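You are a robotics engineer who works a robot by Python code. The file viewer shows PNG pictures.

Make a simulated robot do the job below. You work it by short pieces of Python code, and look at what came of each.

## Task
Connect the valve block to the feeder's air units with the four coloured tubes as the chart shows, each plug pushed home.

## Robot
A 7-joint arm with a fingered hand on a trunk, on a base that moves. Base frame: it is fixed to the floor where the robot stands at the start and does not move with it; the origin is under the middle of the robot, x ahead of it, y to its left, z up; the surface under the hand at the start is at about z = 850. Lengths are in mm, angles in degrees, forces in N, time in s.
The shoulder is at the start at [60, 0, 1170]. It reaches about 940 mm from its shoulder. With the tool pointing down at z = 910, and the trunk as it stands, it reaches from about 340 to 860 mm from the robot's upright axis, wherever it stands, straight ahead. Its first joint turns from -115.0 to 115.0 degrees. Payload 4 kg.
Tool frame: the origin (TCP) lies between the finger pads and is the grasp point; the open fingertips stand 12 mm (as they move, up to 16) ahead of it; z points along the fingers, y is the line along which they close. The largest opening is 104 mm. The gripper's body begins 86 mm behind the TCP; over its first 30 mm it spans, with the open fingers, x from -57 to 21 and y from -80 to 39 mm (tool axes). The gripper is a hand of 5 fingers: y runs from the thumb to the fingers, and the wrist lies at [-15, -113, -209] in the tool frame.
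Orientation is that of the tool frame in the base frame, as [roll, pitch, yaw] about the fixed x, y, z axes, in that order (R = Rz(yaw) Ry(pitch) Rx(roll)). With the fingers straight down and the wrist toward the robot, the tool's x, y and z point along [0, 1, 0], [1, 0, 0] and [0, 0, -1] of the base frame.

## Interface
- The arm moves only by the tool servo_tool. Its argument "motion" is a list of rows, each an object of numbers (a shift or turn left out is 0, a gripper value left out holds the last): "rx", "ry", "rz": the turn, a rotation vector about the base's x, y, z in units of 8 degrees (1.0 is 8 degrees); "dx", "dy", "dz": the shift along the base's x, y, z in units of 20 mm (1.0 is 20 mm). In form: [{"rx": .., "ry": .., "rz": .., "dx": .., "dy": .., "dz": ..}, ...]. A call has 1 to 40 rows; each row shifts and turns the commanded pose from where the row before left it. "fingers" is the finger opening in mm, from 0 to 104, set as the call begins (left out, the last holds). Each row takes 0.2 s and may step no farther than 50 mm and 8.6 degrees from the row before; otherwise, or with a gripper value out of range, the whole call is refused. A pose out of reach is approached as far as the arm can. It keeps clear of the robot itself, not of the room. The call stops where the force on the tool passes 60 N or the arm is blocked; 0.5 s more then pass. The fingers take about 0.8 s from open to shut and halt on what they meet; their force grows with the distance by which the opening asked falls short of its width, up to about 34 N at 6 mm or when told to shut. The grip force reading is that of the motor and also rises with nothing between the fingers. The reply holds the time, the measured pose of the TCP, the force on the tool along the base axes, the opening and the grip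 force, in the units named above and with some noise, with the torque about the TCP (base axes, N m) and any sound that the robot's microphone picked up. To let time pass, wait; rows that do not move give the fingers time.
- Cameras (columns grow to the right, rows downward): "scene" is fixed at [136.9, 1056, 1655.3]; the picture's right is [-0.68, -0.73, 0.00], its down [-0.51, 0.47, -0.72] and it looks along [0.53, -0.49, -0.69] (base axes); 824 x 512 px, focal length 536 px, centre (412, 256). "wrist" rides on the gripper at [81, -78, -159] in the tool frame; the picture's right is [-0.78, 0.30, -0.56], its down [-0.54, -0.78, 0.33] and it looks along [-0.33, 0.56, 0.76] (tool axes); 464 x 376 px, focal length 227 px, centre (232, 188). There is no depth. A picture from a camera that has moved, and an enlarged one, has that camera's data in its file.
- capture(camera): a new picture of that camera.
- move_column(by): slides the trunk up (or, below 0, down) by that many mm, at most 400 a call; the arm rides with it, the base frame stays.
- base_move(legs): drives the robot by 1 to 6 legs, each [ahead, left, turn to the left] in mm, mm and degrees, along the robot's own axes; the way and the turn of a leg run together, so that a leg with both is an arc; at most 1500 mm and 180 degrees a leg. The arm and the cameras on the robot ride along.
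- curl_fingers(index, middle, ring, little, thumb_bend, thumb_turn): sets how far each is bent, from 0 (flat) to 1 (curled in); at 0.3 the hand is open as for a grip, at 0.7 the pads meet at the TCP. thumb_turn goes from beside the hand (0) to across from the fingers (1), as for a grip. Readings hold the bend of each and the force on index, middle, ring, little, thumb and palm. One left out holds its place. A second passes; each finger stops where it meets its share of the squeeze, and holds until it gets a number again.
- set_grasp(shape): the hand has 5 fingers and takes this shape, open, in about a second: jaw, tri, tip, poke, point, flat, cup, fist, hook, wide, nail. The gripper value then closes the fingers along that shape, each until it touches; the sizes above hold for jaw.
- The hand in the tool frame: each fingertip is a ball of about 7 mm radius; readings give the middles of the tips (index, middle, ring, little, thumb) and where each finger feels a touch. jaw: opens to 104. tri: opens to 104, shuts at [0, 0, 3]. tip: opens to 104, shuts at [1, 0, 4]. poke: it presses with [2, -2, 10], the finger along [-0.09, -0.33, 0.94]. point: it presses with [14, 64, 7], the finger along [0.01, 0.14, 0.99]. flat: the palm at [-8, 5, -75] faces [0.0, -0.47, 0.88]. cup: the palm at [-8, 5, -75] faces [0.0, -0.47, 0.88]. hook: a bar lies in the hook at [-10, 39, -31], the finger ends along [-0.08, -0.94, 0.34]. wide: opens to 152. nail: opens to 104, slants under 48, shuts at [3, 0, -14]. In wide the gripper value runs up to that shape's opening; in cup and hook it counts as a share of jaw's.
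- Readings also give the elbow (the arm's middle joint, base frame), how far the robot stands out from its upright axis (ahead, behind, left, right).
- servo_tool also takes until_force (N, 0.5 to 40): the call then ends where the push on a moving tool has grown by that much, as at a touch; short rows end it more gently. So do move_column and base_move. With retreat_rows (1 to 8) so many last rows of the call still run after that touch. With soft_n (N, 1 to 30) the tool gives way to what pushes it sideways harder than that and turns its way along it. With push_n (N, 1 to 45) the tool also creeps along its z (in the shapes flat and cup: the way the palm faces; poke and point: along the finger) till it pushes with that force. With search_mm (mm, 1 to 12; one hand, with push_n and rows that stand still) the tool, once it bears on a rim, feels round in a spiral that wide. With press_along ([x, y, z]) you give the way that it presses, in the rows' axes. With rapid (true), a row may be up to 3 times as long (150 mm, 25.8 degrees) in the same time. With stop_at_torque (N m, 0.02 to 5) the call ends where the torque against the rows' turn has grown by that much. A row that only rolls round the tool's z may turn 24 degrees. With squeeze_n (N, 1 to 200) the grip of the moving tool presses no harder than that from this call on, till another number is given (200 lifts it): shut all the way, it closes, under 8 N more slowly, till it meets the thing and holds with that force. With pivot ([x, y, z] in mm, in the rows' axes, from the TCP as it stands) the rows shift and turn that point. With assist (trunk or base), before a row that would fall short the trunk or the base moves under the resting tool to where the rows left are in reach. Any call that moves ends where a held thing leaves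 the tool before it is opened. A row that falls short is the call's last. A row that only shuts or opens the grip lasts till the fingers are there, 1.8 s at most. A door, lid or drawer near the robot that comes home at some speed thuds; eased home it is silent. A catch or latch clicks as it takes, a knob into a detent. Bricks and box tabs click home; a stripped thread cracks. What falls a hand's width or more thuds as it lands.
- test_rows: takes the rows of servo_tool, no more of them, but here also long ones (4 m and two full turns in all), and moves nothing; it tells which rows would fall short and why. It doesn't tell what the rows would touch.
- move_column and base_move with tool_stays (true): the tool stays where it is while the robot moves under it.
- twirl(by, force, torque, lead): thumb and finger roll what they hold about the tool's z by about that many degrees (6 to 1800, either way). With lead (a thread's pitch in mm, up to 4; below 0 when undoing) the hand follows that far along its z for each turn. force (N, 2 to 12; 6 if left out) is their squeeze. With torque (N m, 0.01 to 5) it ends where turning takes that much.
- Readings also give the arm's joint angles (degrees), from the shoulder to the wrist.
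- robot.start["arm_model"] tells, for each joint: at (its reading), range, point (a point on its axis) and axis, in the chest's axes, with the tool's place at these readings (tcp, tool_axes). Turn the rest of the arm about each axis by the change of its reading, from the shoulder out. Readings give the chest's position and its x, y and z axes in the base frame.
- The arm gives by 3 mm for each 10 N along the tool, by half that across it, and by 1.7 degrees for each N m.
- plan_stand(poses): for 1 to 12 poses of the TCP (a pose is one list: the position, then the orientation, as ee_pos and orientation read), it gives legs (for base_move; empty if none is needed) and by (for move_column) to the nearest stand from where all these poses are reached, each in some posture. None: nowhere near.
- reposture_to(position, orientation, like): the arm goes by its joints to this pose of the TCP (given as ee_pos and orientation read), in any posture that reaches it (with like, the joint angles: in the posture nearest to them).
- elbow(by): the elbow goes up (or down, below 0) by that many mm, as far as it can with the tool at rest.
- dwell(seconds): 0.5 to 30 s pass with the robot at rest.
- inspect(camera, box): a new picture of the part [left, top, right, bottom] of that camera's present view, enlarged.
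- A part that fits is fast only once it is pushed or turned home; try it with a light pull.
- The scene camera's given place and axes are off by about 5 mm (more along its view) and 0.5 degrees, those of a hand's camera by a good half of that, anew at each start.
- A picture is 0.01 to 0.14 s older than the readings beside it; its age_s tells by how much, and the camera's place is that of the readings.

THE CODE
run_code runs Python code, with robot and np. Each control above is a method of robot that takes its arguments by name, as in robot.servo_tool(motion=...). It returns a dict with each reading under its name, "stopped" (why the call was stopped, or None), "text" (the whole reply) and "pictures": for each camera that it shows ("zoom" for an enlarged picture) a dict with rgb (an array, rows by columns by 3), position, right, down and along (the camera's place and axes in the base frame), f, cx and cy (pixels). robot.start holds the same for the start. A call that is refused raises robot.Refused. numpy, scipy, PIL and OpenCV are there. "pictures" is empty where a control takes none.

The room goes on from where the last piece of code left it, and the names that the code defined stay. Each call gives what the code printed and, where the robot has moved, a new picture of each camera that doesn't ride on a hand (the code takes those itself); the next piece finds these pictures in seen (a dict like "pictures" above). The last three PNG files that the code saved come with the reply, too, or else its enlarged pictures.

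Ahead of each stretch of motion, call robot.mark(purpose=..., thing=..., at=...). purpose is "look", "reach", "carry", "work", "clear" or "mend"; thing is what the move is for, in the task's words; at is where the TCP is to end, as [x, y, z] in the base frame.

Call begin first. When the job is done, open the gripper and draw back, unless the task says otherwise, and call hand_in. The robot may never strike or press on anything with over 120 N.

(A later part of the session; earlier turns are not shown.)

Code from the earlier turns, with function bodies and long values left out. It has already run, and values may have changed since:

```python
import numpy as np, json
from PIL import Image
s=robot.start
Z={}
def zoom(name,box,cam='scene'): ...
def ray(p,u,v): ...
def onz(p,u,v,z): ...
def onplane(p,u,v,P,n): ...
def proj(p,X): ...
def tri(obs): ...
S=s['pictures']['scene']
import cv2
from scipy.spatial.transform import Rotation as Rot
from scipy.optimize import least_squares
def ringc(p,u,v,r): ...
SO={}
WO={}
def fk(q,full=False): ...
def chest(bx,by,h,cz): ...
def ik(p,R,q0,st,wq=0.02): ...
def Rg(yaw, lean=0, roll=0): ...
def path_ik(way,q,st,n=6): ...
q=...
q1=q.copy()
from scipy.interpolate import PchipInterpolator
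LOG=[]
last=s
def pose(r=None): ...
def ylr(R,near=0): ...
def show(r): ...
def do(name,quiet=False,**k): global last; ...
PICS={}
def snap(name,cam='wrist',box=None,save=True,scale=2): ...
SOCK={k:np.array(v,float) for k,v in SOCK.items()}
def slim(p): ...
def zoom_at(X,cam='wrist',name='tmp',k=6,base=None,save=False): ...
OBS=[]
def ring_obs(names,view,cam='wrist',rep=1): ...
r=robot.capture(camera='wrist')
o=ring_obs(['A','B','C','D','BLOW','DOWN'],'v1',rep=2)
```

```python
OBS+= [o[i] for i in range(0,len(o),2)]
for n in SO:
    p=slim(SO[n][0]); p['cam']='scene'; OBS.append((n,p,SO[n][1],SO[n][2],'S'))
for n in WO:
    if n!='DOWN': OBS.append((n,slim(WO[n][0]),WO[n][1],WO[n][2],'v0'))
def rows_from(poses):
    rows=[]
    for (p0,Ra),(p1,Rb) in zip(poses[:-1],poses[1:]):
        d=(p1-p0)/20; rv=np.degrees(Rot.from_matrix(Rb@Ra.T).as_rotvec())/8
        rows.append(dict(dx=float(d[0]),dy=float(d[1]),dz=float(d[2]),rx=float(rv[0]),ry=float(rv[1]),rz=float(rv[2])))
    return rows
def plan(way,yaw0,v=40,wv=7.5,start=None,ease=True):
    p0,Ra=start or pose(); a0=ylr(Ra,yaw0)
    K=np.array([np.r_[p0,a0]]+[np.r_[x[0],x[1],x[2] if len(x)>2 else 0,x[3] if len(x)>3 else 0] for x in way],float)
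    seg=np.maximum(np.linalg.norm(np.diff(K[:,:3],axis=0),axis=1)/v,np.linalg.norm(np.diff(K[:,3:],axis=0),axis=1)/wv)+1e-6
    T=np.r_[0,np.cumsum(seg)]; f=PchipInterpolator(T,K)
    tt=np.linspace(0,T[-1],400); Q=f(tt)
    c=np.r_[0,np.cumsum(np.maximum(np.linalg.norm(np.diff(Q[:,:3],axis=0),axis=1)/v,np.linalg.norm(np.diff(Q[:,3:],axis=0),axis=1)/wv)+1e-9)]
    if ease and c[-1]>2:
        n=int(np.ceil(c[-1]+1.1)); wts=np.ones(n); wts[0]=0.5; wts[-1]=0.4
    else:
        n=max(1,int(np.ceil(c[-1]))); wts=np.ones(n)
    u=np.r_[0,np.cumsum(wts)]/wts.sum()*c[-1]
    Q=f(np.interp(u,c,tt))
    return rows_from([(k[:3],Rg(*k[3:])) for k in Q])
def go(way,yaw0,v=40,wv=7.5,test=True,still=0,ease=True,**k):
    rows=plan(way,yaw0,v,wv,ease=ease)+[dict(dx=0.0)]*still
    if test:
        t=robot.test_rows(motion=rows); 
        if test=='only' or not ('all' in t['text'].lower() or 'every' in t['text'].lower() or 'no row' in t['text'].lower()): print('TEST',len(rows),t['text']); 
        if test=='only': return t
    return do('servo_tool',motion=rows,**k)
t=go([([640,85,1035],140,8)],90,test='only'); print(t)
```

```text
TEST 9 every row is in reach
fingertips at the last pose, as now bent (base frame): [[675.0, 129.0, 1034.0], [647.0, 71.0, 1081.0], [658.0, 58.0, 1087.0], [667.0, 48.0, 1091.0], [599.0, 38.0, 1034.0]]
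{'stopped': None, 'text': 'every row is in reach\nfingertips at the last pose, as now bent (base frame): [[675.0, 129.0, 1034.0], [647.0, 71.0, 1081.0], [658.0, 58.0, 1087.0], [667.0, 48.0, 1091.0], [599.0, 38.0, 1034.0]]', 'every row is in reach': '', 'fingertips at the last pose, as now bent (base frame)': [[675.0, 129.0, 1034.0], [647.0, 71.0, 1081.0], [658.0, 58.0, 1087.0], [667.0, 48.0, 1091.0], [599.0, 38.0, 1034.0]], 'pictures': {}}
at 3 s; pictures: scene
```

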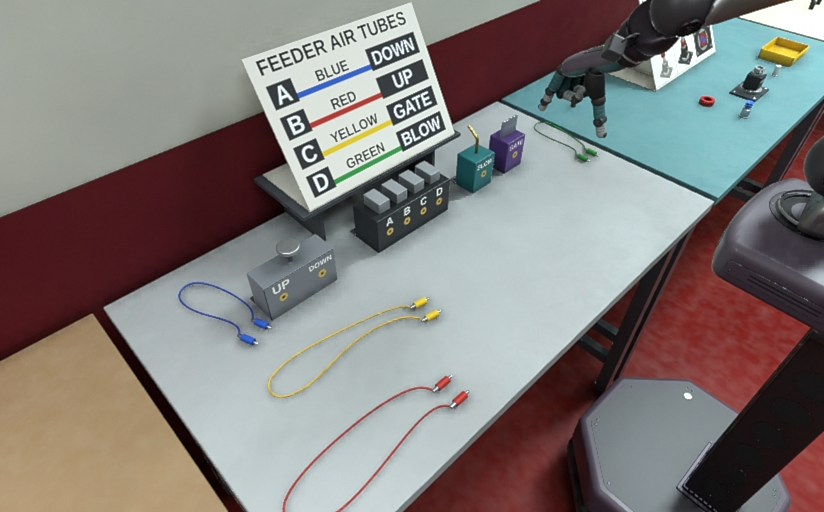

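```python
p=PICS['w1']; 
CP=p['R'].T@(p['position']-p['tcp']); CR=p['R'].T@np.array([p['right'],p['down'],p['along']]).T
print(CP,CR.T)
def vcam(t,R):
    M=R@CR; return dict(position=np.array(t)+R@CP,right=M[:,0],down=M[:,1],along=M[:,2],f=227.4,cx=232,cy=188)
for t,a in [([640,85,1035],(140,8)),([640,70,1010],(125,8)),([630,50,1000],(135,10)),([705,-88,915],(183,15)),([720,203,925],(0,15)),([740,203,905],(0,15)),([740,203,905],(0,25)),([770,203,897],(0,25)),([690,170,930],(30,15))]:
    c=vcam(t,Rg(*a)); print(t,a,c['position'].round(0),{n:proj(c,SOCK[n]).round(0).tolist() for n in ['A','D','BLOW','GATE']})
```

```text
[  81.42  -80.08 -159.2 ] [[-0.78  0.3  -0.56]
 [-0.54 -0.78  0.33]
 [-0.33  0.56  0.76]]
[640, 85, 1035] (140, 8) [ 544.   61. 1204.] {'A': [202.0, 48.0], 'D': [223.0, 102.0], 'BLOW': [249.0, 168.0], 'GATE': [273.0, 229.0]}
[640, 70, 1010] (125, 8) [ 541.   72. 1179.] {'A': [144.0, 9.0], 'D': [184.0, 69.0], 'BLOW': [228.0, 137.0], 'GATE': [266.0, 194.0]}
[630, 50, 1000] (135, 10) [ 536.   31. 1171.] {'A': [189.0, 18.0], 'D': [216.0, 71.0], 'BLOW': [250.0, 135.0], 'GATE': [280.0, 194.0]}
[705, -88, 915] (183, 15) [ 672. -170. 1090.] {'A': [345.0, 39.0], 'D': [341.0, 67.0], 'BLOW': [336.0, 109.0], 'GATE': [329.0, 157.0]}
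[720, 203, 925] (0, 15) [ 757.  283. 1100.] {'A': [-742.0, 1633.0], 'D': [-1.0, 437.0], 'BLOW': [143.0, 203.0], 'GATE': [193.0, 122.0]}
[740, 203, 905] (0, 15) [ 777.  283. 1080.] {'A': [-1055.0, 2421.0], 'D': [21.0, 468.0], 'BLOW': [165.0, 203.0], 'GATE': [212.0, 118.0]}
[740, 203, 905] (0, 25) [ 747.  283. 1084.] {'A': [-753.0, 1921.0], 'D': [34.0, 459.0], 'BLOW': [167.0, 209.0], 'GATE': [212.0, 125.0]}
[770, 203, 897] (0, 25) [ 777.  283. 1076.] {'A': [-767.0, 2451.0], 'D': [82.0, 490.0], 'BLOW': [199.0, 217.0], 'GATE': [237.0, 129.0]}
[690, 170, 930] (30, 15) [ 682.  258. 1105.] {'A': [-1042.0, 685.0], 'D': [-116.0, 278.0], 'BLOW': [125.0, 170.0], 'GATE': [215.0, 130.0]}
at 3 s; pictures: none, as the robot has not moved
```

```python
r=go([([635,65,1015],130,10)],90,fingers=30)
print(r['fingertips'],r['bend'])
p=snap('w2')
o=ring_obs(['A','B','C','D','BLOW','GATE'],'v2')
p=zoom_at(last['ee_pos']+np.array([0,0,45]),'scene','hand',k=5,save=True)
```

```text
t 5.5 stop None p [ 633.8   63.5 1016.2] yaw/lean/roll [129.9  10.1   0. ] F [-0.8, 0.3, 0.9] M [-0.02, 0.0, -0.01] open 30.1 grip 0.1 ff [0.1, 0.0, 0.0, 0.1, 0.1, 0.0] q [43.1, 33.5, 33.6, 107.8, 33.5, 33.3, -79.5]
[[-0.1, 20.9, 4.2], [-9.2, -4.2, -46.7], [-25.8, -7.3, -54.7], [-35.9, -7.8, -62.4], [0.3, -22.4, 2.3]] [0.59, 0.93, 0.95, 0.96, 0.58, 1.0]
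A [214.7 158.7] [23.3 63.4] pred [231.9 139.6] [ 539.3   53.2 1186.8] [0.5512, 0.2074, -0.8081]
B [216.6 205.1] [25.1 62.9] pred [231.8 187.9] [ 539.3   53.2 1186.8] [0.5512, 0.2074, -0.8081]
C [216.2 202.9] [27.2 62. ] pred [232.1 187.9] [ 539.3   53.2 1186.8] [0.5512, 0.2074, -0.8081]
D [219.3 202.8] [29.4 61.2] pred [232.1 187.9] [ 539.3   53.2 1186.8] [0.5512, 0.2074, -0.8081]
BLOW [221.  200.7] [37.  60.2] pred [232.1 188.2] [ 539.3   53.2 1186.8] [0.5512, 0.2074, -0.8081]
GATE [152.4 238.4] [ 51.6 120.4] pred [232.2 188. ] [ 539.3   53.2 1186.8] [0.5512, 0.2074, -0.8081]
at 5 s; pictures: scene, w2.png, rings.png, hand.png
```

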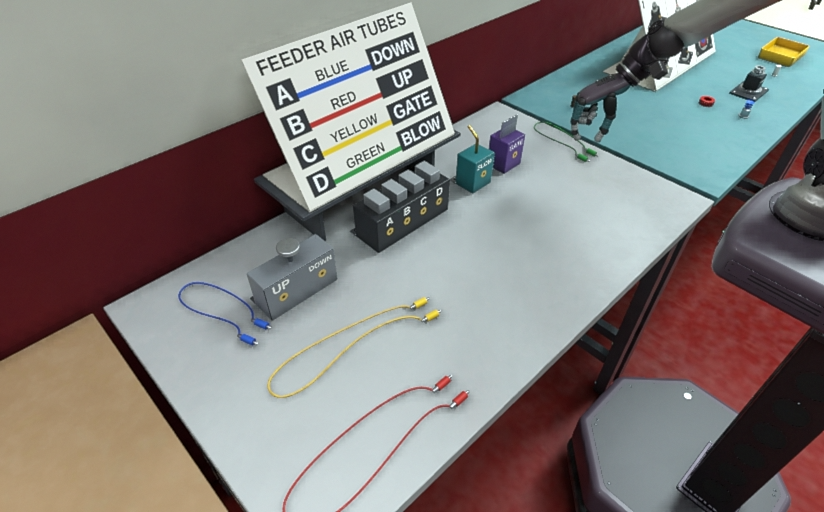

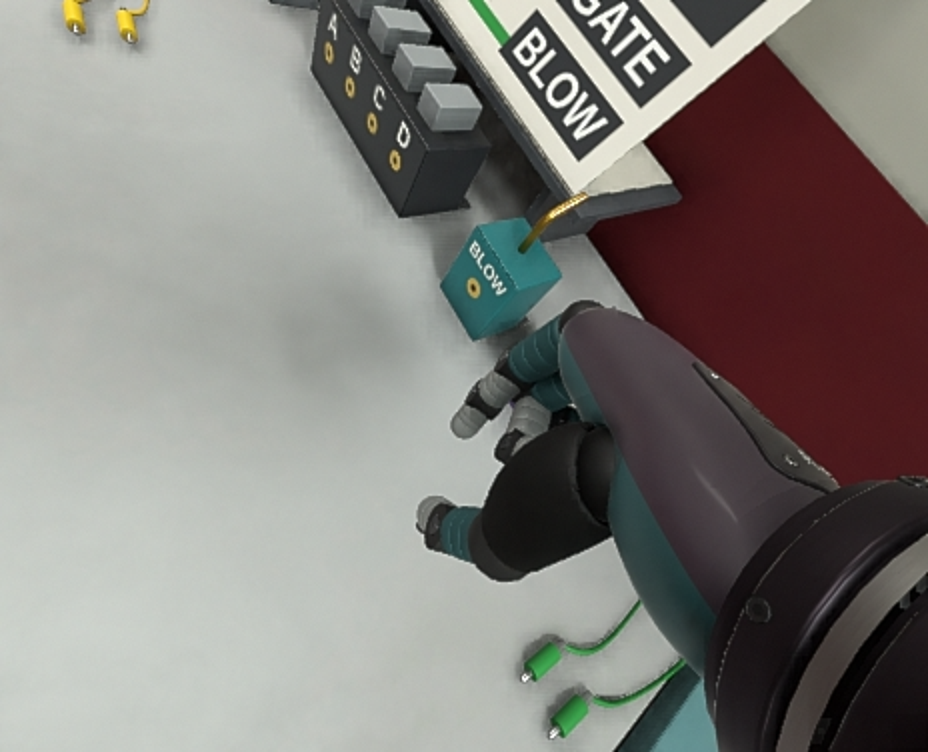

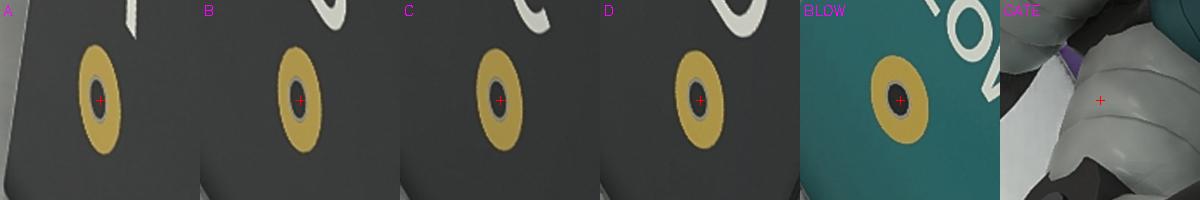

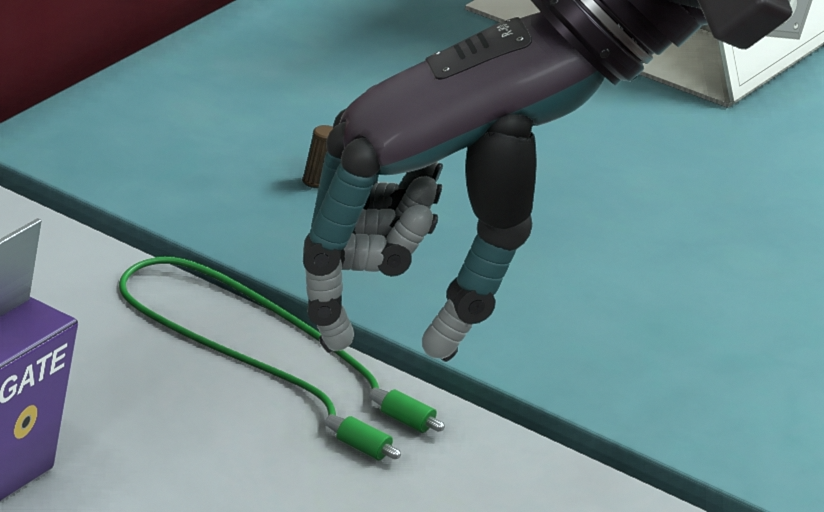

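```python
OBS+=[x for x in o if x[0]!='GATE']
CAL={'scene':np.zeros(6),'wrist':np.zeros(6)}
def corr(p,c=None,dv=None):
    c=CAL[p.get('cam','scene')] if c is None else c
    M=np.array([p['right'],p['down'],p['along']]).T
    U,_,Vt=np.linalg.svd(M); M=U@Vt
    pos=np.array(p['position'])+M@c[:3]; M=M@Rot.from_rotvec(np.radians(c[3:])).as_matrix()
    if dv is not None:
        pos=pos+dv[:3]; M=Rot.from_rotvec(np.radians(dv[3:])).as_matrix()@M
    q=dict(p); q.update(position=pos,right=M[:,0],down=M[:,1],along=M[:,2]); return q
PTS={k:v.copy() for k,v in SOCK.items()}
DV={}
def bundle(verbose=True,extra=None):
    names=sorted({o[0] for o in OBS}); views=sorted({o[4] for o in OBS if o[4]!='S'})
    x0=np.r_[CAL['scene'],CAL['wrist'],np.concatenate([PTS[n] for n in names]),np.zeros(6*len(views))]
    def un(x):
        return x[:6],x[6:12],{n:x[12+3*i:15+3*i] for i,n in enumerate(names)},{v:x[12+3*len(names)+6*i:][:6] for i,v in enumerate(views)}
    def f(x):
        cs,cw,P,dv=un(x); r=[]
        for n,p,u,v,vw in OBS:
            q=corr(p,cs) if vw=='S' else corr(p,cw,dv[vw])
            d=np.linalg.norm(P[n]-q['position'])
            sig=max(0.6,p['f']/d*(0.15 if n in SOCK else 0.4))
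            r+=list((proj(q,P[n])-[u,v])/sig)
        r+=list(cs/[5,5,8,.5,.5,.5])+list(cw/[3,3,4,.3,.3,.3])
        for v in views: r+=list(dv[v]/[.6,.6,.6,.08,.08,.08])
        so=[n for n in SOCK if n in P]
        zs=np.array([P[n][2] for n in so]); r+=list((zs-zs.mean())/0.3)
        xs=np.array([P[n][0] for n in so]); ys=np.array([P[n][1] for n in so]); r+=list((xs-np.polyval(np.polyfit(ys,xs,1),ys))/0.5)
        if extra: r+=list(extra(cs,cw,P,dv))
        return np.array(r)
    R=least_squares(f,x0,loss='soft_l1',f_scale=2.0)
    cs,cw,P,dv=un(R.x); CAL['scene']=cs; CAL['wrist']=cw; PTS.update(P); DV.update(dv)
    for n in SOCK:
        if n in P: SOCK[n]=P[n].copy()
    sd=np.sqrt(np.diag(np.linalg.inv(R.jac.T@R.jac))); a,b,Ps,_=un(sd)
    if verbose:
        print('cost',R.cost,len(R.fun),'scene',cs,a,'\nwrist',cw,b)
        for n in names: print(n,P[n],Ps[n])
        for v in views: print(v,dv[v])
        rr=R.fun[:2*len(OBS)].reshape(-1,2)
        print('big',[(o[0],o[4],x.round(1).tolist()) for o,x in zip(OBS,rr) if np.abs(x).max()>2])
bundle()
p=zoom_at([707,-88,858],name='g1a',save=True); p=zoom_at([707,-127,858],name='g2a',save=True)
```

```text
cost 2.42868144869698 94 scene [ 1.86  2.56  0.72 -0.48  0.06 -0.43] [4.23 4.63 5.59 0.25 0.21 0.31] 
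wrist [ 0.19  0.3  -2.88  0.12 -0.02  0.33] [2.43 2.49 3.4  0.15 0.16 0.25]
A [792.37 508.31 891.29] [2.34 2.05 3.74]
B [793.37 458.36 891.3 ] [2.18 2.   3.73]
BLOW [798.45 203.82 891.39] [1.73 1.92 3.73]
C [794.36 408.42 891.31] [2.03 1.96 3.72]
D [795.35 358.48 891.32] [1.91 1.93 3.72]
DOWN [788.65 688.32 891.37] [3.02 2.39 3.73]
GATE [800.91  83.81 891.33] [1.94 2.31 3.74]
UP [786.89 778.05 891.33] [3.44 2.66 3.74]
v0 [ 0.03  0.09 -0.05  0.    0.    0.02]
v1 [-0.07  0.01 -0.09  0.01  0.02 -0.02]
v2 [ 0.07 -0.09  0.16  0.03 -0.02 -0.02]
big []
at 5 s; pictures: g1a.png, g2a.png
```

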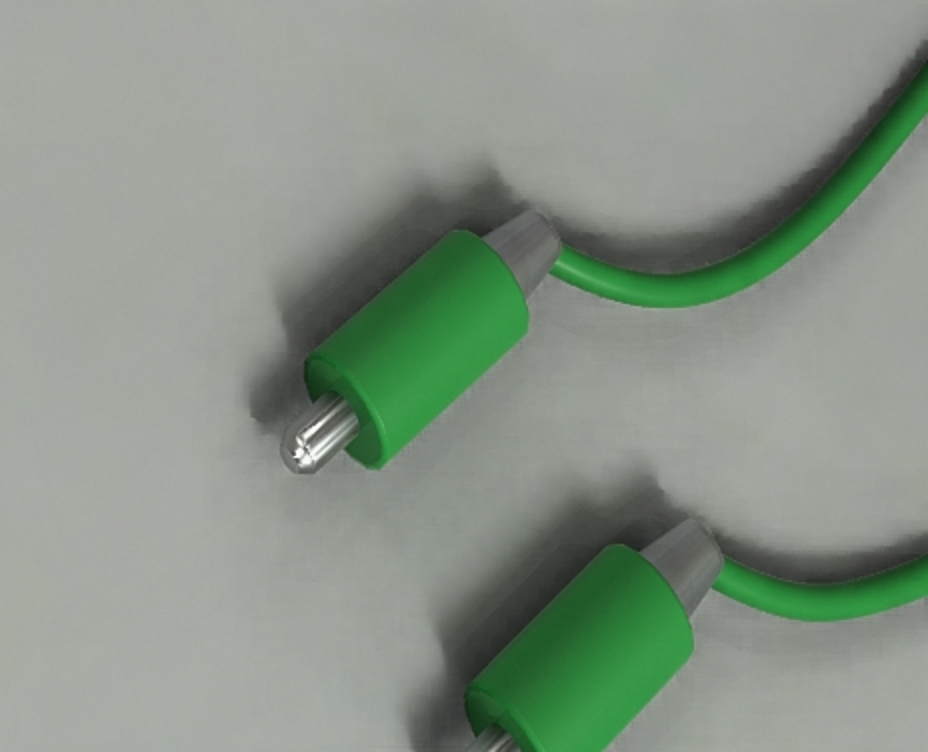

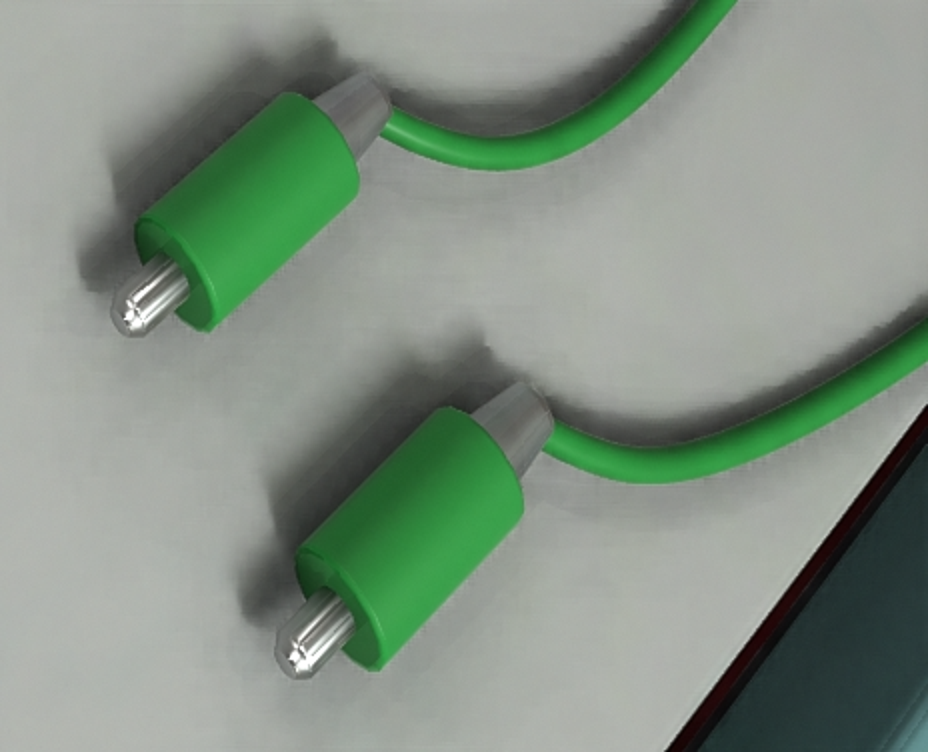

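```python
def cmask(rgb,col):
    h=cv2.cvtColor(cv2.GaussianBlur(rgb,(0,0),0.8),cv2.COLOR_RGB2HSV).astype(int); H,Sa,V=h[...,0],h[...,1],h[...,2]
    if col=='green': m=(H>50)&(H<80)&(Sa>95)&(V>25)
    if col=='yellow': m=(H>18)&(H<35)&(Sa>130)&(V>50)
    if col=='red': m=((H<8)|(H>172))&(Sa>110)&(V>40)
    if col=='blue': m=(H>102)&(H<122)&(Sa>130)&(V>40)
    return m.astype(np.uint8)
def axv(yaw,pit): 
    y,p=np.radians([yaw,pit]); return np.array([np.cos(y)*np.cos(p),np.sin(y)*np.cos(p),np.sin(p)])
def projN(p,X):
    X=X-p['position']; z=X@p['along']; return np.c_[p['cx']+p['f']*(X@p['right'])/z,p['cy']+p['f']*(X@p['down'])/z]
def circ(C,a,r,n=48):
    e1=np.cross(a,[0.01,0.02,1.]); e1/=np.linalg.norm(e1); e2=np.cross(a,e1); t=np.linspace(0,2*np.pi,n,endpoint=False)
    return C+r*(np.outer(np.cos(t),e1)+np.outer(np.sin(t),e2))
PL=dict(r=8.0,L=26.0,pin=10.0,tail=9.5,ch=0.6)
def bodypts(C,a,r,L):
    ch=PL['ch']
    return np.vstack([circ(C+a*s_*(L/2),a,r-ch) for s_ in(-1,1)]+[circ(C+a*s_*(L/2-ch),a,r) for s_ in(-1,1)])
TH=np.linspace(0,2*np.pi,360,endpoint=False); NN=np.c_[np.cos(TH),np.sin(TH)]
def sdist(q,X,pts):
    h=(projN(q,X)@NN.T).max(0); return (pts@NN.T-h).max(1)
def contour(p,col,C,excl=None):
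    q=corr(p); d=(C-q['position'])@q['along']; sc=p['f']/d
    m=cmask(p['rgb'],col); k=max(3,int(sc*6.5))|1
    op=cv2.morphologyEx(m,cv2.MORPH_OPEN,cv2.getStructuringElement(cv2.MORPH_ELLIPSE,(k,k)))
    n,lab,st,cen=cv2.connectedComponentsWithStats(op); u=proj(q,C)
    i=1+np.argmin(np.linalg.norm(cen[1:]-u,axis=1))
    kk=max(3,int(sc*4.5))|1
    mm=(cv2.dilate((lab==i).astype(np.uint8),cv2.getStructuringElement(cv2.MORPH_ELLIPSE,(kk,kk)))&m)
    cs,_=cv2.findContours(mm,cv2.RETR_EXTERNAL,cv2.CHAIN_APPROX_NONE); cc=max(cs,key=cv2.contourArea)[:,0,:].astype(float)+.5
    h=(cc@NN.T).max(0); dd=(cc@NN.T-h).max(1)
    cc=cc[dd>-max(1.3,0.25*sc)]
    H,Wd=m.shape; cc=cc[(cc[:,0]>2)&(cc[:,1]>2)&(cc[:,0]<Wd-2)&(cc[:,1]<H-2)]
    return cc[::max(1,len(cc)//120)],sc
def overlay(p,C,a,pts=None,size=420):
    q=corr(p); sc=p['f']/((C-q['position'])@q['along']); u=proj(q,C); k=size/(62*sc)
    Mx=np.array([[k,0,size/2-(u[0]-.5)*k-.5],[0,k,size/2-(u[1]-.5)*k-.5]])
    im=cv2.warpAffine(p['rgb'],Mx,(size,size),flags=cv2.INTER_CUBIC).copy()
    T=lambda P:((P-u)*k+size/2-.5)
    def hull(X,col): cv2.polylines(im,[cv2.convexHull((T(projN(q,X))*8).astype(np.int32))],True,col,1,cv2.LINE_AA,3)
    L=PL['L']; hull(bodypts(C,a,PL['r'],L),(255,0,255))
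    hull(np.vstack([circ(C+a*L/2,a,2.6),circ(C+a*(L/2+PL['pin']-1.6),a,2.6),circ(C+a*(L/2+PL['pin']),a,1.2)]),(0,255,255))
    hull(np.vstack([circ(C-a*L/2,a,5),circ(C-a*(L/2+PL['tail']),a,3.3)]),(0,255,255))
    if pts is not None:
        for x in T(pts): cv2.circle(im,(int(round(x[0])),int(round(x[1]))),1,(255,255,255),-1)
    return im
def fitplug(pics,col,C0,yaw0,z=None,pit=0.0,free_size=False,fix_pit=True,name='fit',zsig=0.3):
    C0=np.array(C0,float); cs=[contour(p,col,C0) for p in pics]; qs=[corr(p) for p in pics]
    def f(x):
        X=bodypts(x[:3],axv(x[3],x[4]),x[5],x[6]); r=[]
        for q,(c,sc) in zip(qs,cs): r.append((sdist(q,X,c)+0.4)/sc/0.25*np.sqrt(30/len(c))*(0.6 if q.get('cam','scene')=='scene' else 1))
        return np.concatenate(r)
    def g(x):
        pr=[(x[4]-pit)/(0.05 if fix_pit else 30),(x[5]-PL['r'])/(3 if free_size else .002),(x[6]-PL['L'])/(3 if free_size else .002)]
        if z is not None: pr.append((x[2]-z)/zsig)
        return np.r_[f(x),pr]
    x=np.r_[C0,yaw0,pit,PL['r'],PL['L']]
    for fs in (5,1,0.4): R=least_squares(g,x,loss='soft_l1' if fs>1 else 'cauchy',f_scale=fs,diff_step=None,x_scale=1.0); x=R.x
    print(name,col,'C',x[:3],'yaw %.1f pit %.1f r %.2f L %.2f'%tuple(x[3:]),'rms',np.sqrt(np.mean(f(x)**2)).round(2))
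    Image.fromarray(np.hstack([overlay(p,x[:3],axv(x[3],x[4]),c[0]) for p,c in zip(pics,cs)])).save(name+'.png')
    return x
for k in Z: Z[k].setdefault('cam','scene')
x1=fitplug([PICS['g2a'],Z['green']],'green',[704,-88,856],183,free_size=True,name='f1')
x2=fitplug([PICS['g2a'],Z['green']],'green',[704,-128,856],183,free_size=True,name='f2')
x3=fitplug([Z['wy'],Z['yellow']],'yellow',[625,578,856],-99,free_size=True,name='f3')
```

```text
f1 green C [703.58 -83.83 854.77] yaw 178.6 pit -0.0 r 6.69 L 25.89 rms 0.12
f2 green C [ 702.63 -122.56  854.86] yaw 178.5 pit -0.0 r 6.77 L 25.82 rms 0.14
f3 yellow C [625.79 575.73 854.27] yaw -98.9 pit -0.0 r 6.77 L 25.70 rms 0.39
at 5 s; pictures: f1.png, f2.png, f3.png
```

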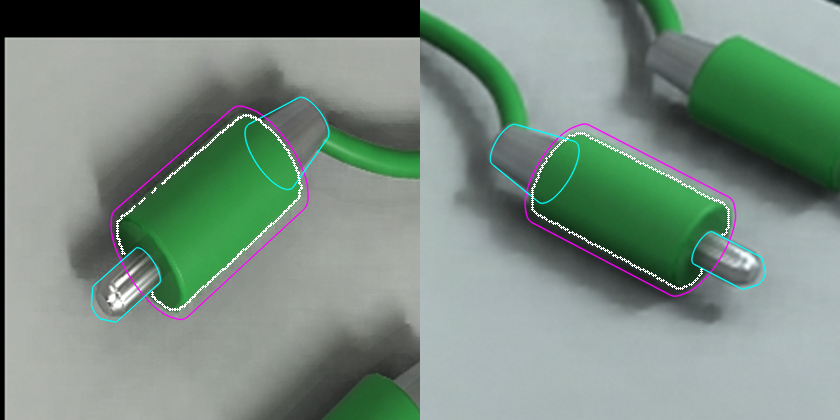

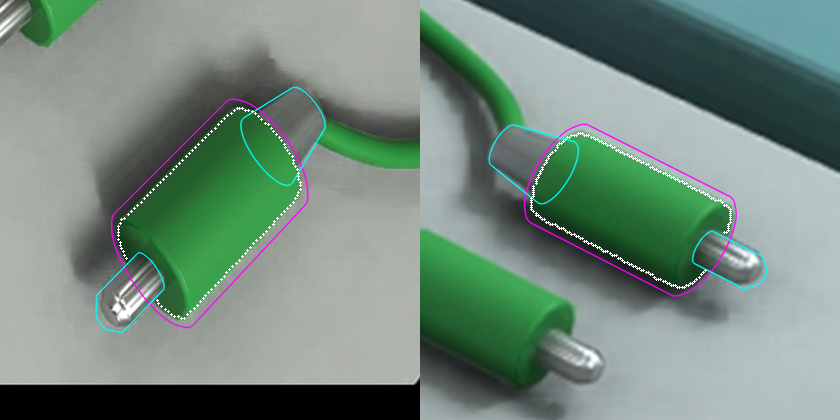

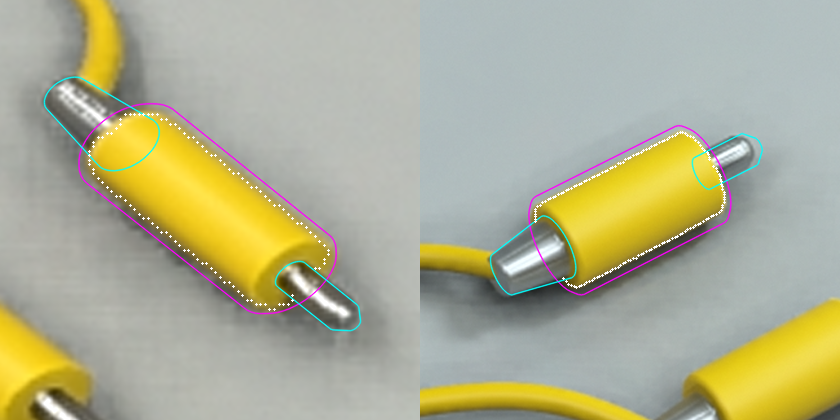

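```python
PL.update(r=6.7,L=25.9,pin=10.0,tail=9.5)
PINCH=np.array([0,-0.7,3.2]); LEAN=15; ROLL=-2.5
def grasp_tcp(C,yaw,back=1.5,dz=0,lean=None,roll=None):
    R=Rg(yaw,LEAN if lean is None else lean,ROLL if roll is None else roll)
    return np.array(C)-axv(yaw,0)*back-R@PINCH+[0,0,dz]
T=grasp_tcp(x1[:3],178.6,dz=30)
r=go([(T+[-12,22,35],172,LEAN,-2),(T,178.6,LEAN,ROLL)],130,fingers=26)
print(T,r['fingertips'])
p=snap('w3')
p=zoom_at(x1[:3],name='g1b',k=4,save=True)
o=ring_obs(['A','B','C','D','BLOW','GATE'],'v3')
```

```text
t 7.6 stop None p [705.2 -83.1 886.9] yaw/lean/roll [178.49  15.22  -2.61] F [0.3, 0.4, -0.3] M [-0.01, 0.0, -0.01] open 27.2 grip 0.2 ff [0.0, 0.0, 0.0, 0.0, 0.0, 0.0] q [34.7, 78.5, 26.8, 43.3, 5.3, 88.2, -107.4]
[705.92 -83.32 887.89] [[-0.2, 18.5, 4.4], [-9.2, -4.2, -46.7], [-25.8, -7.3, -54.7], [-35.8, -7.6, -60.5], [0.2, -20.7, 3.0]]
A [220.6 183.6] [ 8.9 56.5] pred [232.  172.9] [ 665.9 -168.6 1057. ] [0.1383, 0.5895, -0.7959]
B [221.  198.3] [10.  58.9] pred [232.  187.8] [ 665.9 -168.6 1057. ] [0.1383, 0.5895, -0.7959]
C [221.4 198.5] [11.4 61.3] pred [232.1 187.9] [ 665.9 -168.6 1057. ] [0.1383, 0.5895, -0.7959]
D [221.6 198.6] [13.2 64.1] pred [232.  188.1] [ 665.9 -168.6 1057. ] [0.1383, 0.5895, -0.7959]
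BLOW [222.8 198.1] [21.8 74.8] pred [232.  187.7] [ 665.9 -168.6 1057. ] [0.1383, 0.5895, -0.7959]
GATE [224.5 195.8] [35.6 86.4] pred [232.1 188. ] [ 665.9 -168.6 1057. ] [0.1383, 0.5895, -0.7959]
at 8 s; pictures: scene, w3.png, g1b.png, rings.png
```

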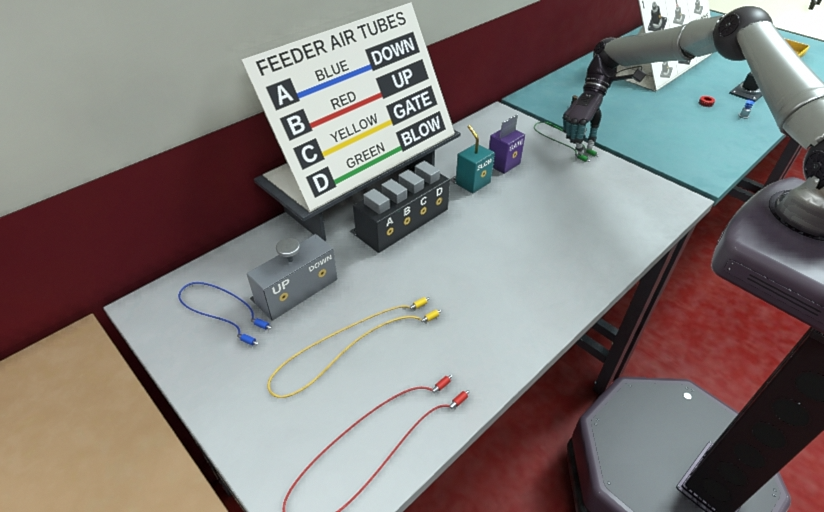

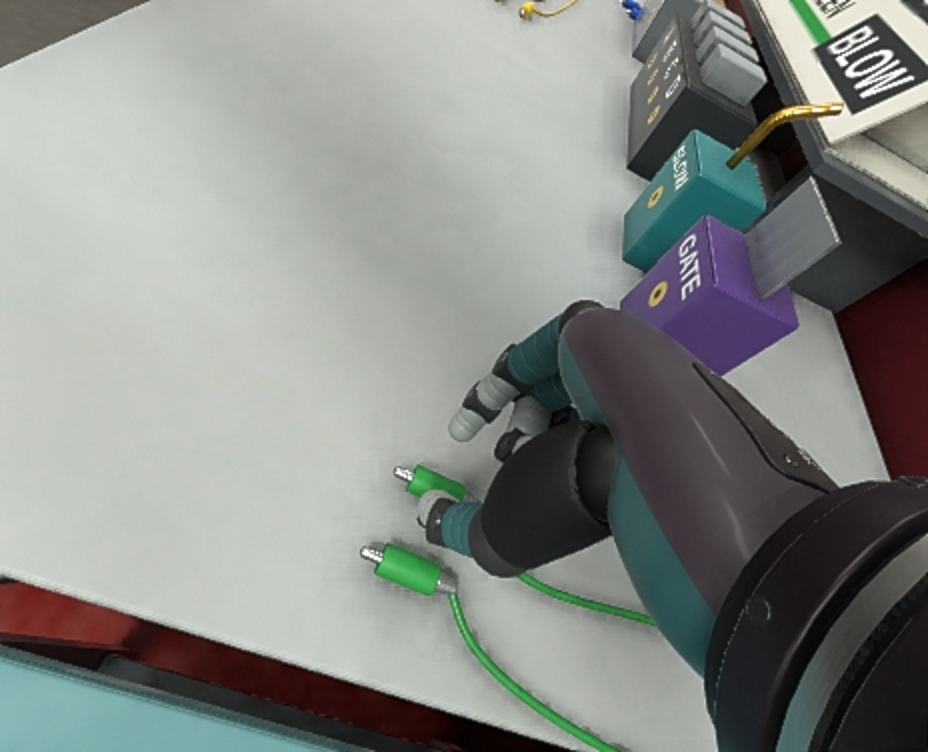

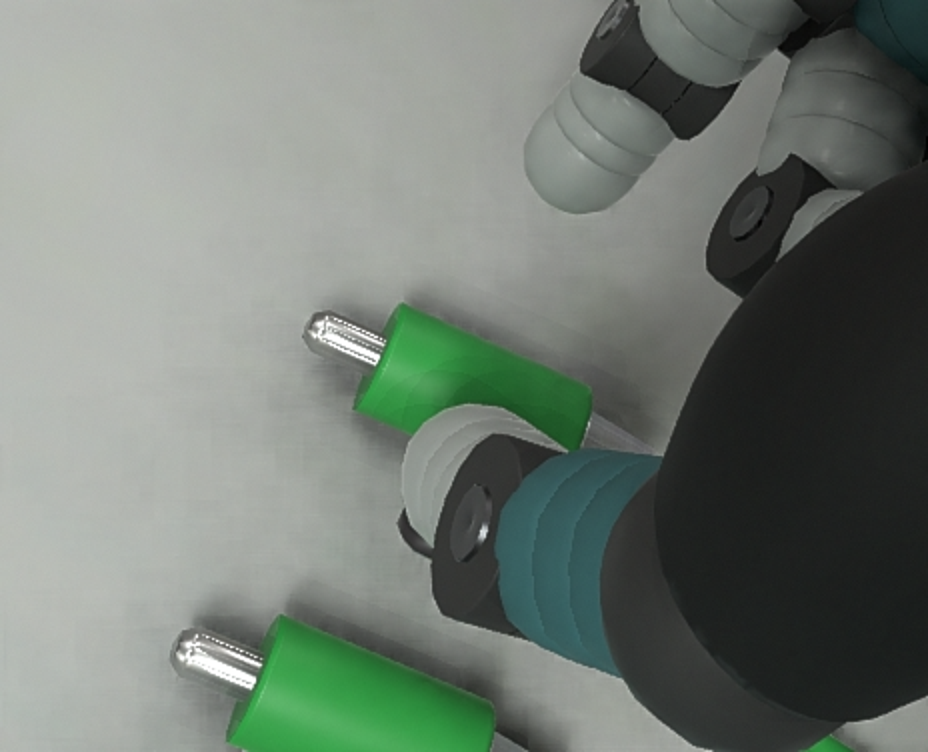

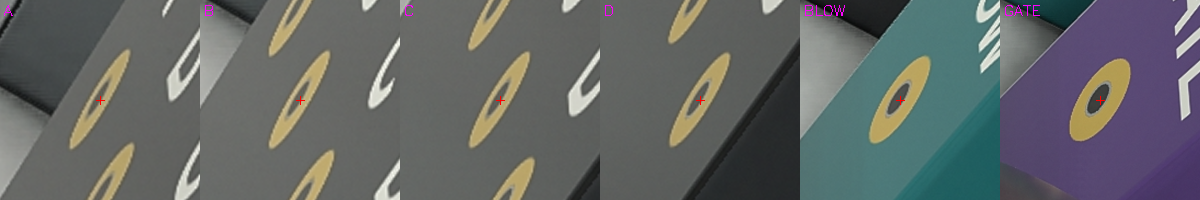

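```python
OBS+=o
p=zoom_at(x2[:3],name='g2b',k=4,save=False)
def plug_obs(n,p,col,C,yaw,view):
    x=fitplug([p],col,C,yaw,z=C[2],name='tmp',zsig=3)
    u,v=proj(corr(p),x[:3]); pp=slim(p); OBS.append((n,pp,u,v,view)); PTS.setdefault(n,np.array(C,float))
for n,x,pp in (('G1',x1,[(PICS['g2a'],'v2'),(Z['green'],'S'),(PICS['g1b'],'v3')]),('G2',x2,[(PICS['g2a'],'v2'),(Z['green'],'S'),(PICS['g2b'],'v3')])):
    for p,vw in pp: plug_obs(n,p,'green',x[:3],x[3],vw)
plug_obs('Y1',Z['wy'],'yellow',x3[:3],x3[3],'v0'); plug_obs('Y1',Z['yellow'],'yellow',x3[:3],x3[3],'S')
pf=PICS['g1b']; tipW=pf['tcp']+pf['R']@np.array([-0.2,18.5,4.4])
print('tip px',proj(pf,tipW)*2,proj(corr(pf),tipW)*2, 'r px',2*7*pf['f']/np.linalg.norm(tipW-pf['position']))
def extra(cs,cw,P,dv):
    zs=np.array([P[n][2] for n in P if n[0] in 'GYRK' and n[1:].isdigit()])
    return list((zs-zs.mean())/0.3)
bundle(extra=extra)
print('tip px',proj(corr(pf),tipW)*2)
```

```text
tmp green C [703.76 -83.97 854.41] yaw 178.6 pit -0.0 r 6.70 L 25.90 rms 0.13
tmp green C [703.44 -83.58 854.95] yaw 178.7 pit -0.0 r 6.70 L 25.90 rms 0.11
tmp green C [706.5  -84.35 849.62] yaw 178.3 pit -0.0 r 6.70 L 25.90 rms 0.25
tmp green C [ 702.16 -122.03  855.87] yaw 178.5 pit -0.0 r 6.70 L 25.90 rms 0.18
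tmp green C [ 699.43 -116.18  859.18] yaw 178.5 pit 0.0 r 6.70 L 25.90 rms 0.13
tmp green C [ 705.17 -124.22  851.88] yaw 178.4 pit -0.0 r 6.70 L 25.90 rms 0.25
tmp yellow C [625.27 575.25 854.99] yaw -98.7 pit 0.0 r 6.70 L 25.90 rms 0.59
tmp yellow C [625.81 575.88 854.46] yaw -98.2 pit 0.0 r 6.70 L 25.90 rms 0.08
tip px [599.99 145.92] [599.85 144.28] r px 61.788624076335324
cost 4.168554831062 131 scene [ 2.74  4.71 -1.66 -0.4  -0.03 -0.48] [3.61 4.54 4.25 0.23 0.16 0.23] 
wrist [ 0.09 -0.46 -4.26  0.13  0.02  0.23] [1.94 2.   2.76 0.1  0.12 0.18]
A [792.51 509.68 891.29] [1.67 1.25 3.46]
B [793.61 459.64 891.35] [1.53 1.17 3.45]
BLOW [799.32 204.47 891.4 ] [0.99 0.94 3.43]
C [794.71 409.6  891.37] [1.4  1.1  3.45]
D [795.82 359.56 891.38] [1.27 1.04 3.44]
DOWN [788.4  690.   891.37] [2.22 1.62 3.46]
G1 [705.49 -85.27 853.76] [1.21 1.33 3.39]
G2 [ 704.59 -124.32  853.79] [1.28 1.42 3.39]
GATE [801.96  84.31 891.42] [0.94 0.99 3.44]
UP [786.4  779.92 891.36] [2.54 1.85 3.46]
Y1 [625.61 577.05 853.87] [1.85 1.43 3.38]
v0 [ 0.02  0.14 -0.14  0.01  0.01  0.03]
v1 [-0.11  0.14 -0.13  0.03  0.03  0.  ]
v2 [ 0.28 -0.37  0.09 -0.01 -0.03 -0.01]
v3 [-0.12  0.07  0.23  0.03  0.   -0.05]
big []
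tip px [599.09 150.  ]
at 8 s; pictures: tmp.png
```

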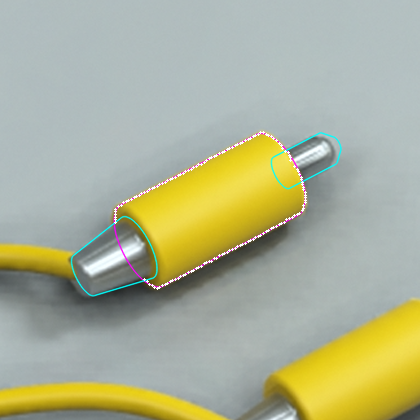

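```python
pf_s=slim(pf); pf_s['tipW']=tipW
def extra(cs,cw,P,dv):
    zs=np.array([P[n][2] for n in P if n[0] in 'GYRK' and n[1:].isdigit()])
    r=list((zs-zs.mean())/0.3)
    r+=list((proj(corr(pf_s,cw),pf_s['tipW'])-np.array([584,152])/2)/4.4/0.7)
    if 'ZPLUG' in globals(): r.append((zs.mean()-ZPLUG)/0.7)
    return r
bundle(extra=extra)
G1=PTS['G1'].copy()
T=grasp_tcp(G1,178.5); print(T, pose()[0])
```

```text
cost 4.626677539225388 133 scene [ 3.77  3.91 -2.35 -0.37 -0.08 -0.5 ] [3.41 4.29 4.22 0.22 0.15 0.21] 
wrist [ 1.57 -0.81 -5.44  0.17  0.    0.18] [0.79 0.85 2.23 0.08 0.11 0.16]
A [792.58 509.53 893.17] [1.54 1.23 1.65]
B [793.74 459.49 893.22] [1.4  1.14 1.64]
BLOW [799.75 204.31 893.26] [0.82 0.81 1.61]
C [794.91 409.45 893.23] [1.27 1.06 1.64]
D [796.08 359.4  893.24] [1.14 0.98 1.63]
DOWN [788.24 689.82 893.25] [2.05 1.62 1.63]
G1 [706.27 -85.44 855.65] [0.89 1.03 1.56]
G2 [ 705.42 -124.45  855.7 ] [0.96 1.14 1.57]
GATE [802.51  84.17 893.28] [0.71 0.81 1.61]
UP [786.15 779.68 893.23] [2.34 1.84 1.66]
Y1 [625.61 576.75 855.76] [1.61 1.37 1.57]
v0 [ 0.06  0.13 -0.13  0.01  0.01  0.02]
v1 [-0.06  0.18 -0.16  0.03  0.03  0.  ]
v2 [ 0.28 -0.27  0.07 -0.   -0.03  0.  ]
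v3 [-0.21 -0.04  0.25  0.02  0.01 -0.04]
big []
[708.61 -84.94 858.77] [705.2 -83.1 886.9]
at 8 s; pictures: none, as the robot has not moved
```

```python
def lin(d,n):
    d=np.array(d,float)/n/20; return [dict(dx=float(d[0]),dy=float(d[1]),dz=float(d[2])) for _ in range(n)]
def descend(T,yaw,lean=None,roll=None,pre=3.0,over=3.0,f=2.0,**k):
    lean=LEAN if lean is None else lean; roll=ROLL if roll is None else roll
    p0,_=pose(); h=p0[2]-T[2]
    rows=plan([(T+[0,0,max(h*0.55,pre+1)],yaw,lean,roll),(T+[0,0,pre],yaw,lean,roll)],yaw,v=5,wv=3,ease=False)
    n=int(round((pre+over)/0.8)); rows+=lin([0,0,-(pre+over)],n)
    return do('servo_tool',motion=rows,until_force=f,**k)
r=descend(T,178.5)
print(r['text'])
p=zoom_at(G1,name='g1c',k=4,save=True)
p=zoom_at(G1+[0,0,15],'scene',name='g1s',k=9,save=True)
```

```text
t 9.8 stop stopped in row 8: the force on the tool changed by as much as was asked; the commanded pose now lies on the row's line, as far along as the tool got p [708.  -86.4 864.6] yaw/lean/roll [178.71  14.81  -2.22] F [0.6, 0.0, -0.5] M [0.0, -0.01, -0.01] open 27.1 grip 0.1 ff [0.1, 0.1, 0.0, 0.1, 0.1, 0.0] q [33.9, 81.7, 26.3, 40.2, 4.8, 87.8, -108.4]
time_s: 9.8
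ee_pos: [708.0, -86.4, 864.6]
orientation: [177.7, -14.8, 179.3]
wrist_force: [0.6, 0.0, -0.5]
moment: [0.0, -0.01, -0.01]
opening: 27.1
grip_force: 0.1
shape: tip
bend: [0.6, 0.93, 0.95, 0.96, 0.6, 1.0]
finger forces: [0.1, 0.1, 0.0, 0.1, 0.1, 0.0]
fingertips: [[-0.2, 18.5, 4.4], [-9.2, -4.2, -46.7], [-25.8, -7.3, -54.7], [-35.8, -7.6, -60.5], [0.2, -20.7, 3.0]]
joint angles: [33.9, 81.7, 26.3, 40.2, 4.8, 87.8, -108.4]
elbow: [474.0, -130.5, 1221.2]
joints allow a turn about the tool's z of: [240.0, -20.0]
trunk travel left (down, up): [-750.0, 240.0]
robot x, y, heading: [124.1, 63.8, -0.2]
stands out: [708.0, 276.0, 276.0, 337.0]
chest position: [126.9, 65.3, 1169.1]
chest axes: [[1.0, 0.0001, -0.0021], [-0.0001, 1.0, 0.0004], [0.0021, -0.0004, 1.0]]
stopped in row 8: the force on the tool changed by as much as was asked; the commanded pose now lies on the row's line, as far along as the tool got
at 10 s; pictures: scene, g1c.png, g1s.png
```

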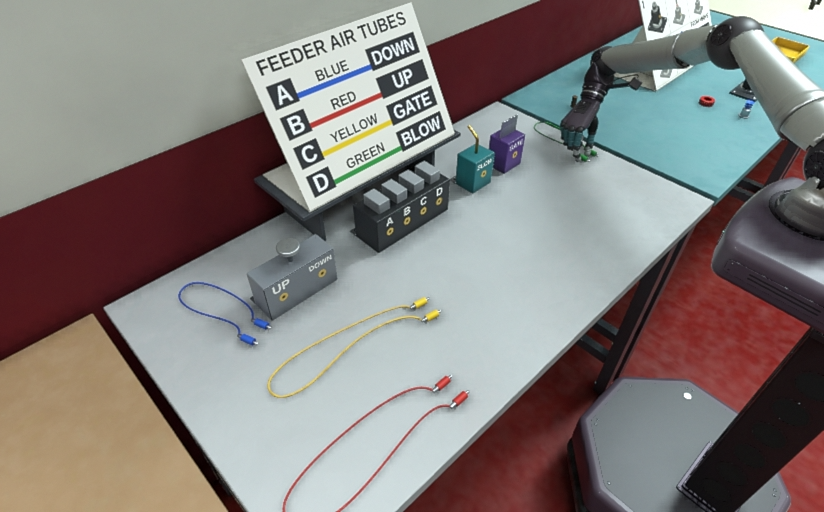

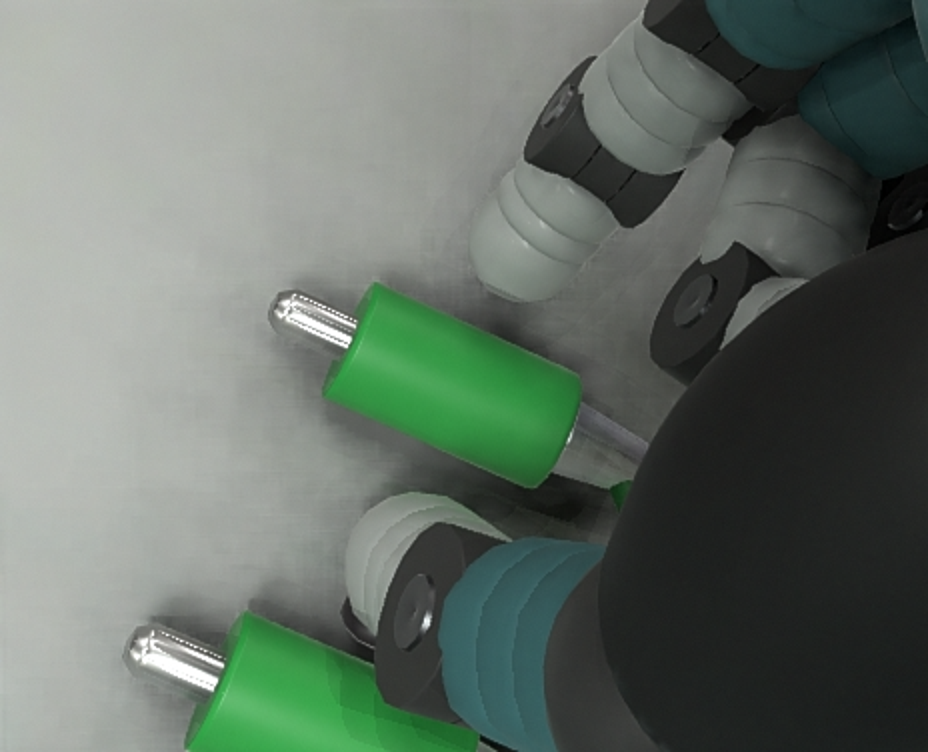

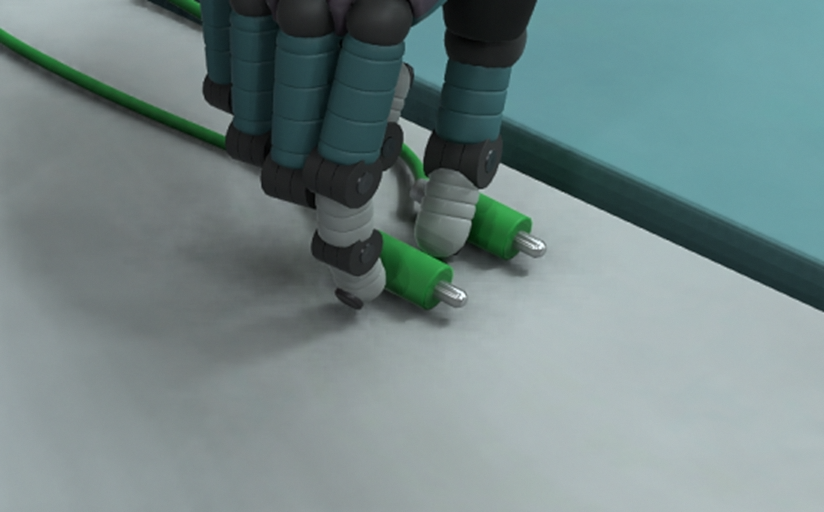

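```python
r=do('servo_tool',motion=lin([0.3,0.6,-4],3)+lin([0,0,-5],7),until_force=3.0)
print(r['text'])
p=zoom_at(G1,name='g1c',k=4,save=True)
p=zoom_at(G1+[0,0,15],'scene',name='g1s',k=9,save=True)
```

```text
t 10.9 stop stopped in row 3: the force on the tool changed by as much as was asked; the commanded pose now lies on the row's line, as far along as the tool got p [708.5 -86.  864. ] yaw/lean/roll [178.71  14.81  -2.22] F [-0.5, -0.6, 1.0] M [0.0, -0.02, 0.06] open 27.2 grip 0.0 ff [0.0, 0.0, 0.0, 0.1, 0.9, 0.1] q [34.0, 81.6, 26.3, 40.6, 4.7, 87.6, -108.3]
time_s: 10.9
ee_pos: [708.5, -86.0, 864.0]
orientation: [177.7, -14.8, 179.3]
wrist_force: [-0.5, -0.6, 1.0]
moment: [0.0, -0.02, 0.06]
opening: 27.2
grip_force: 0.0
shape: tip
bend: [0.6, 0.93, 0.95, 0.96, 0.6, 1.0]
finger forces: [0.0, 0.0, 0.0, 0.1, 0.9, 0.1]
fingertips: [[-0.2, 18.5, 4.4], [-9.2, -4.2, -46.7], [-25.8, -7.3, -54.7], [-35.8, -7.6, -60.5], [0.2, -20.7, 3.0]]
touch: [-, -, -, -, [-6.0, -23.6, 11.1]]
joint angles: [34.0, 81.6, 26.3, 40.6, 4.7, 87.6, -108.3]
elbow: [473.9, -126.9, 1219.0]
joints allow a turn about the tool's z of: [240.0, -20.0]
trunk travel left (down, up): [-750.0, 240.0]
robot x, y, heading: [124.1, 63.7, -0.2]
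stands out: [707.0, 276.0, 276.0, 337.0]
chest position: [126.8, 65.2, 1169.1]
chest axes: [[1.0, 0.0, -0.002], [0.0, 1.0, 0.0005], [0.002, -0.0005, 1.0]]
stopped in row 3: the force on the tool changed by as much as was asked; the commanded pose now lies on the row's line, as far along as the tool got
at 11 s; pictures: scene, g1c.png, g1s.png
```

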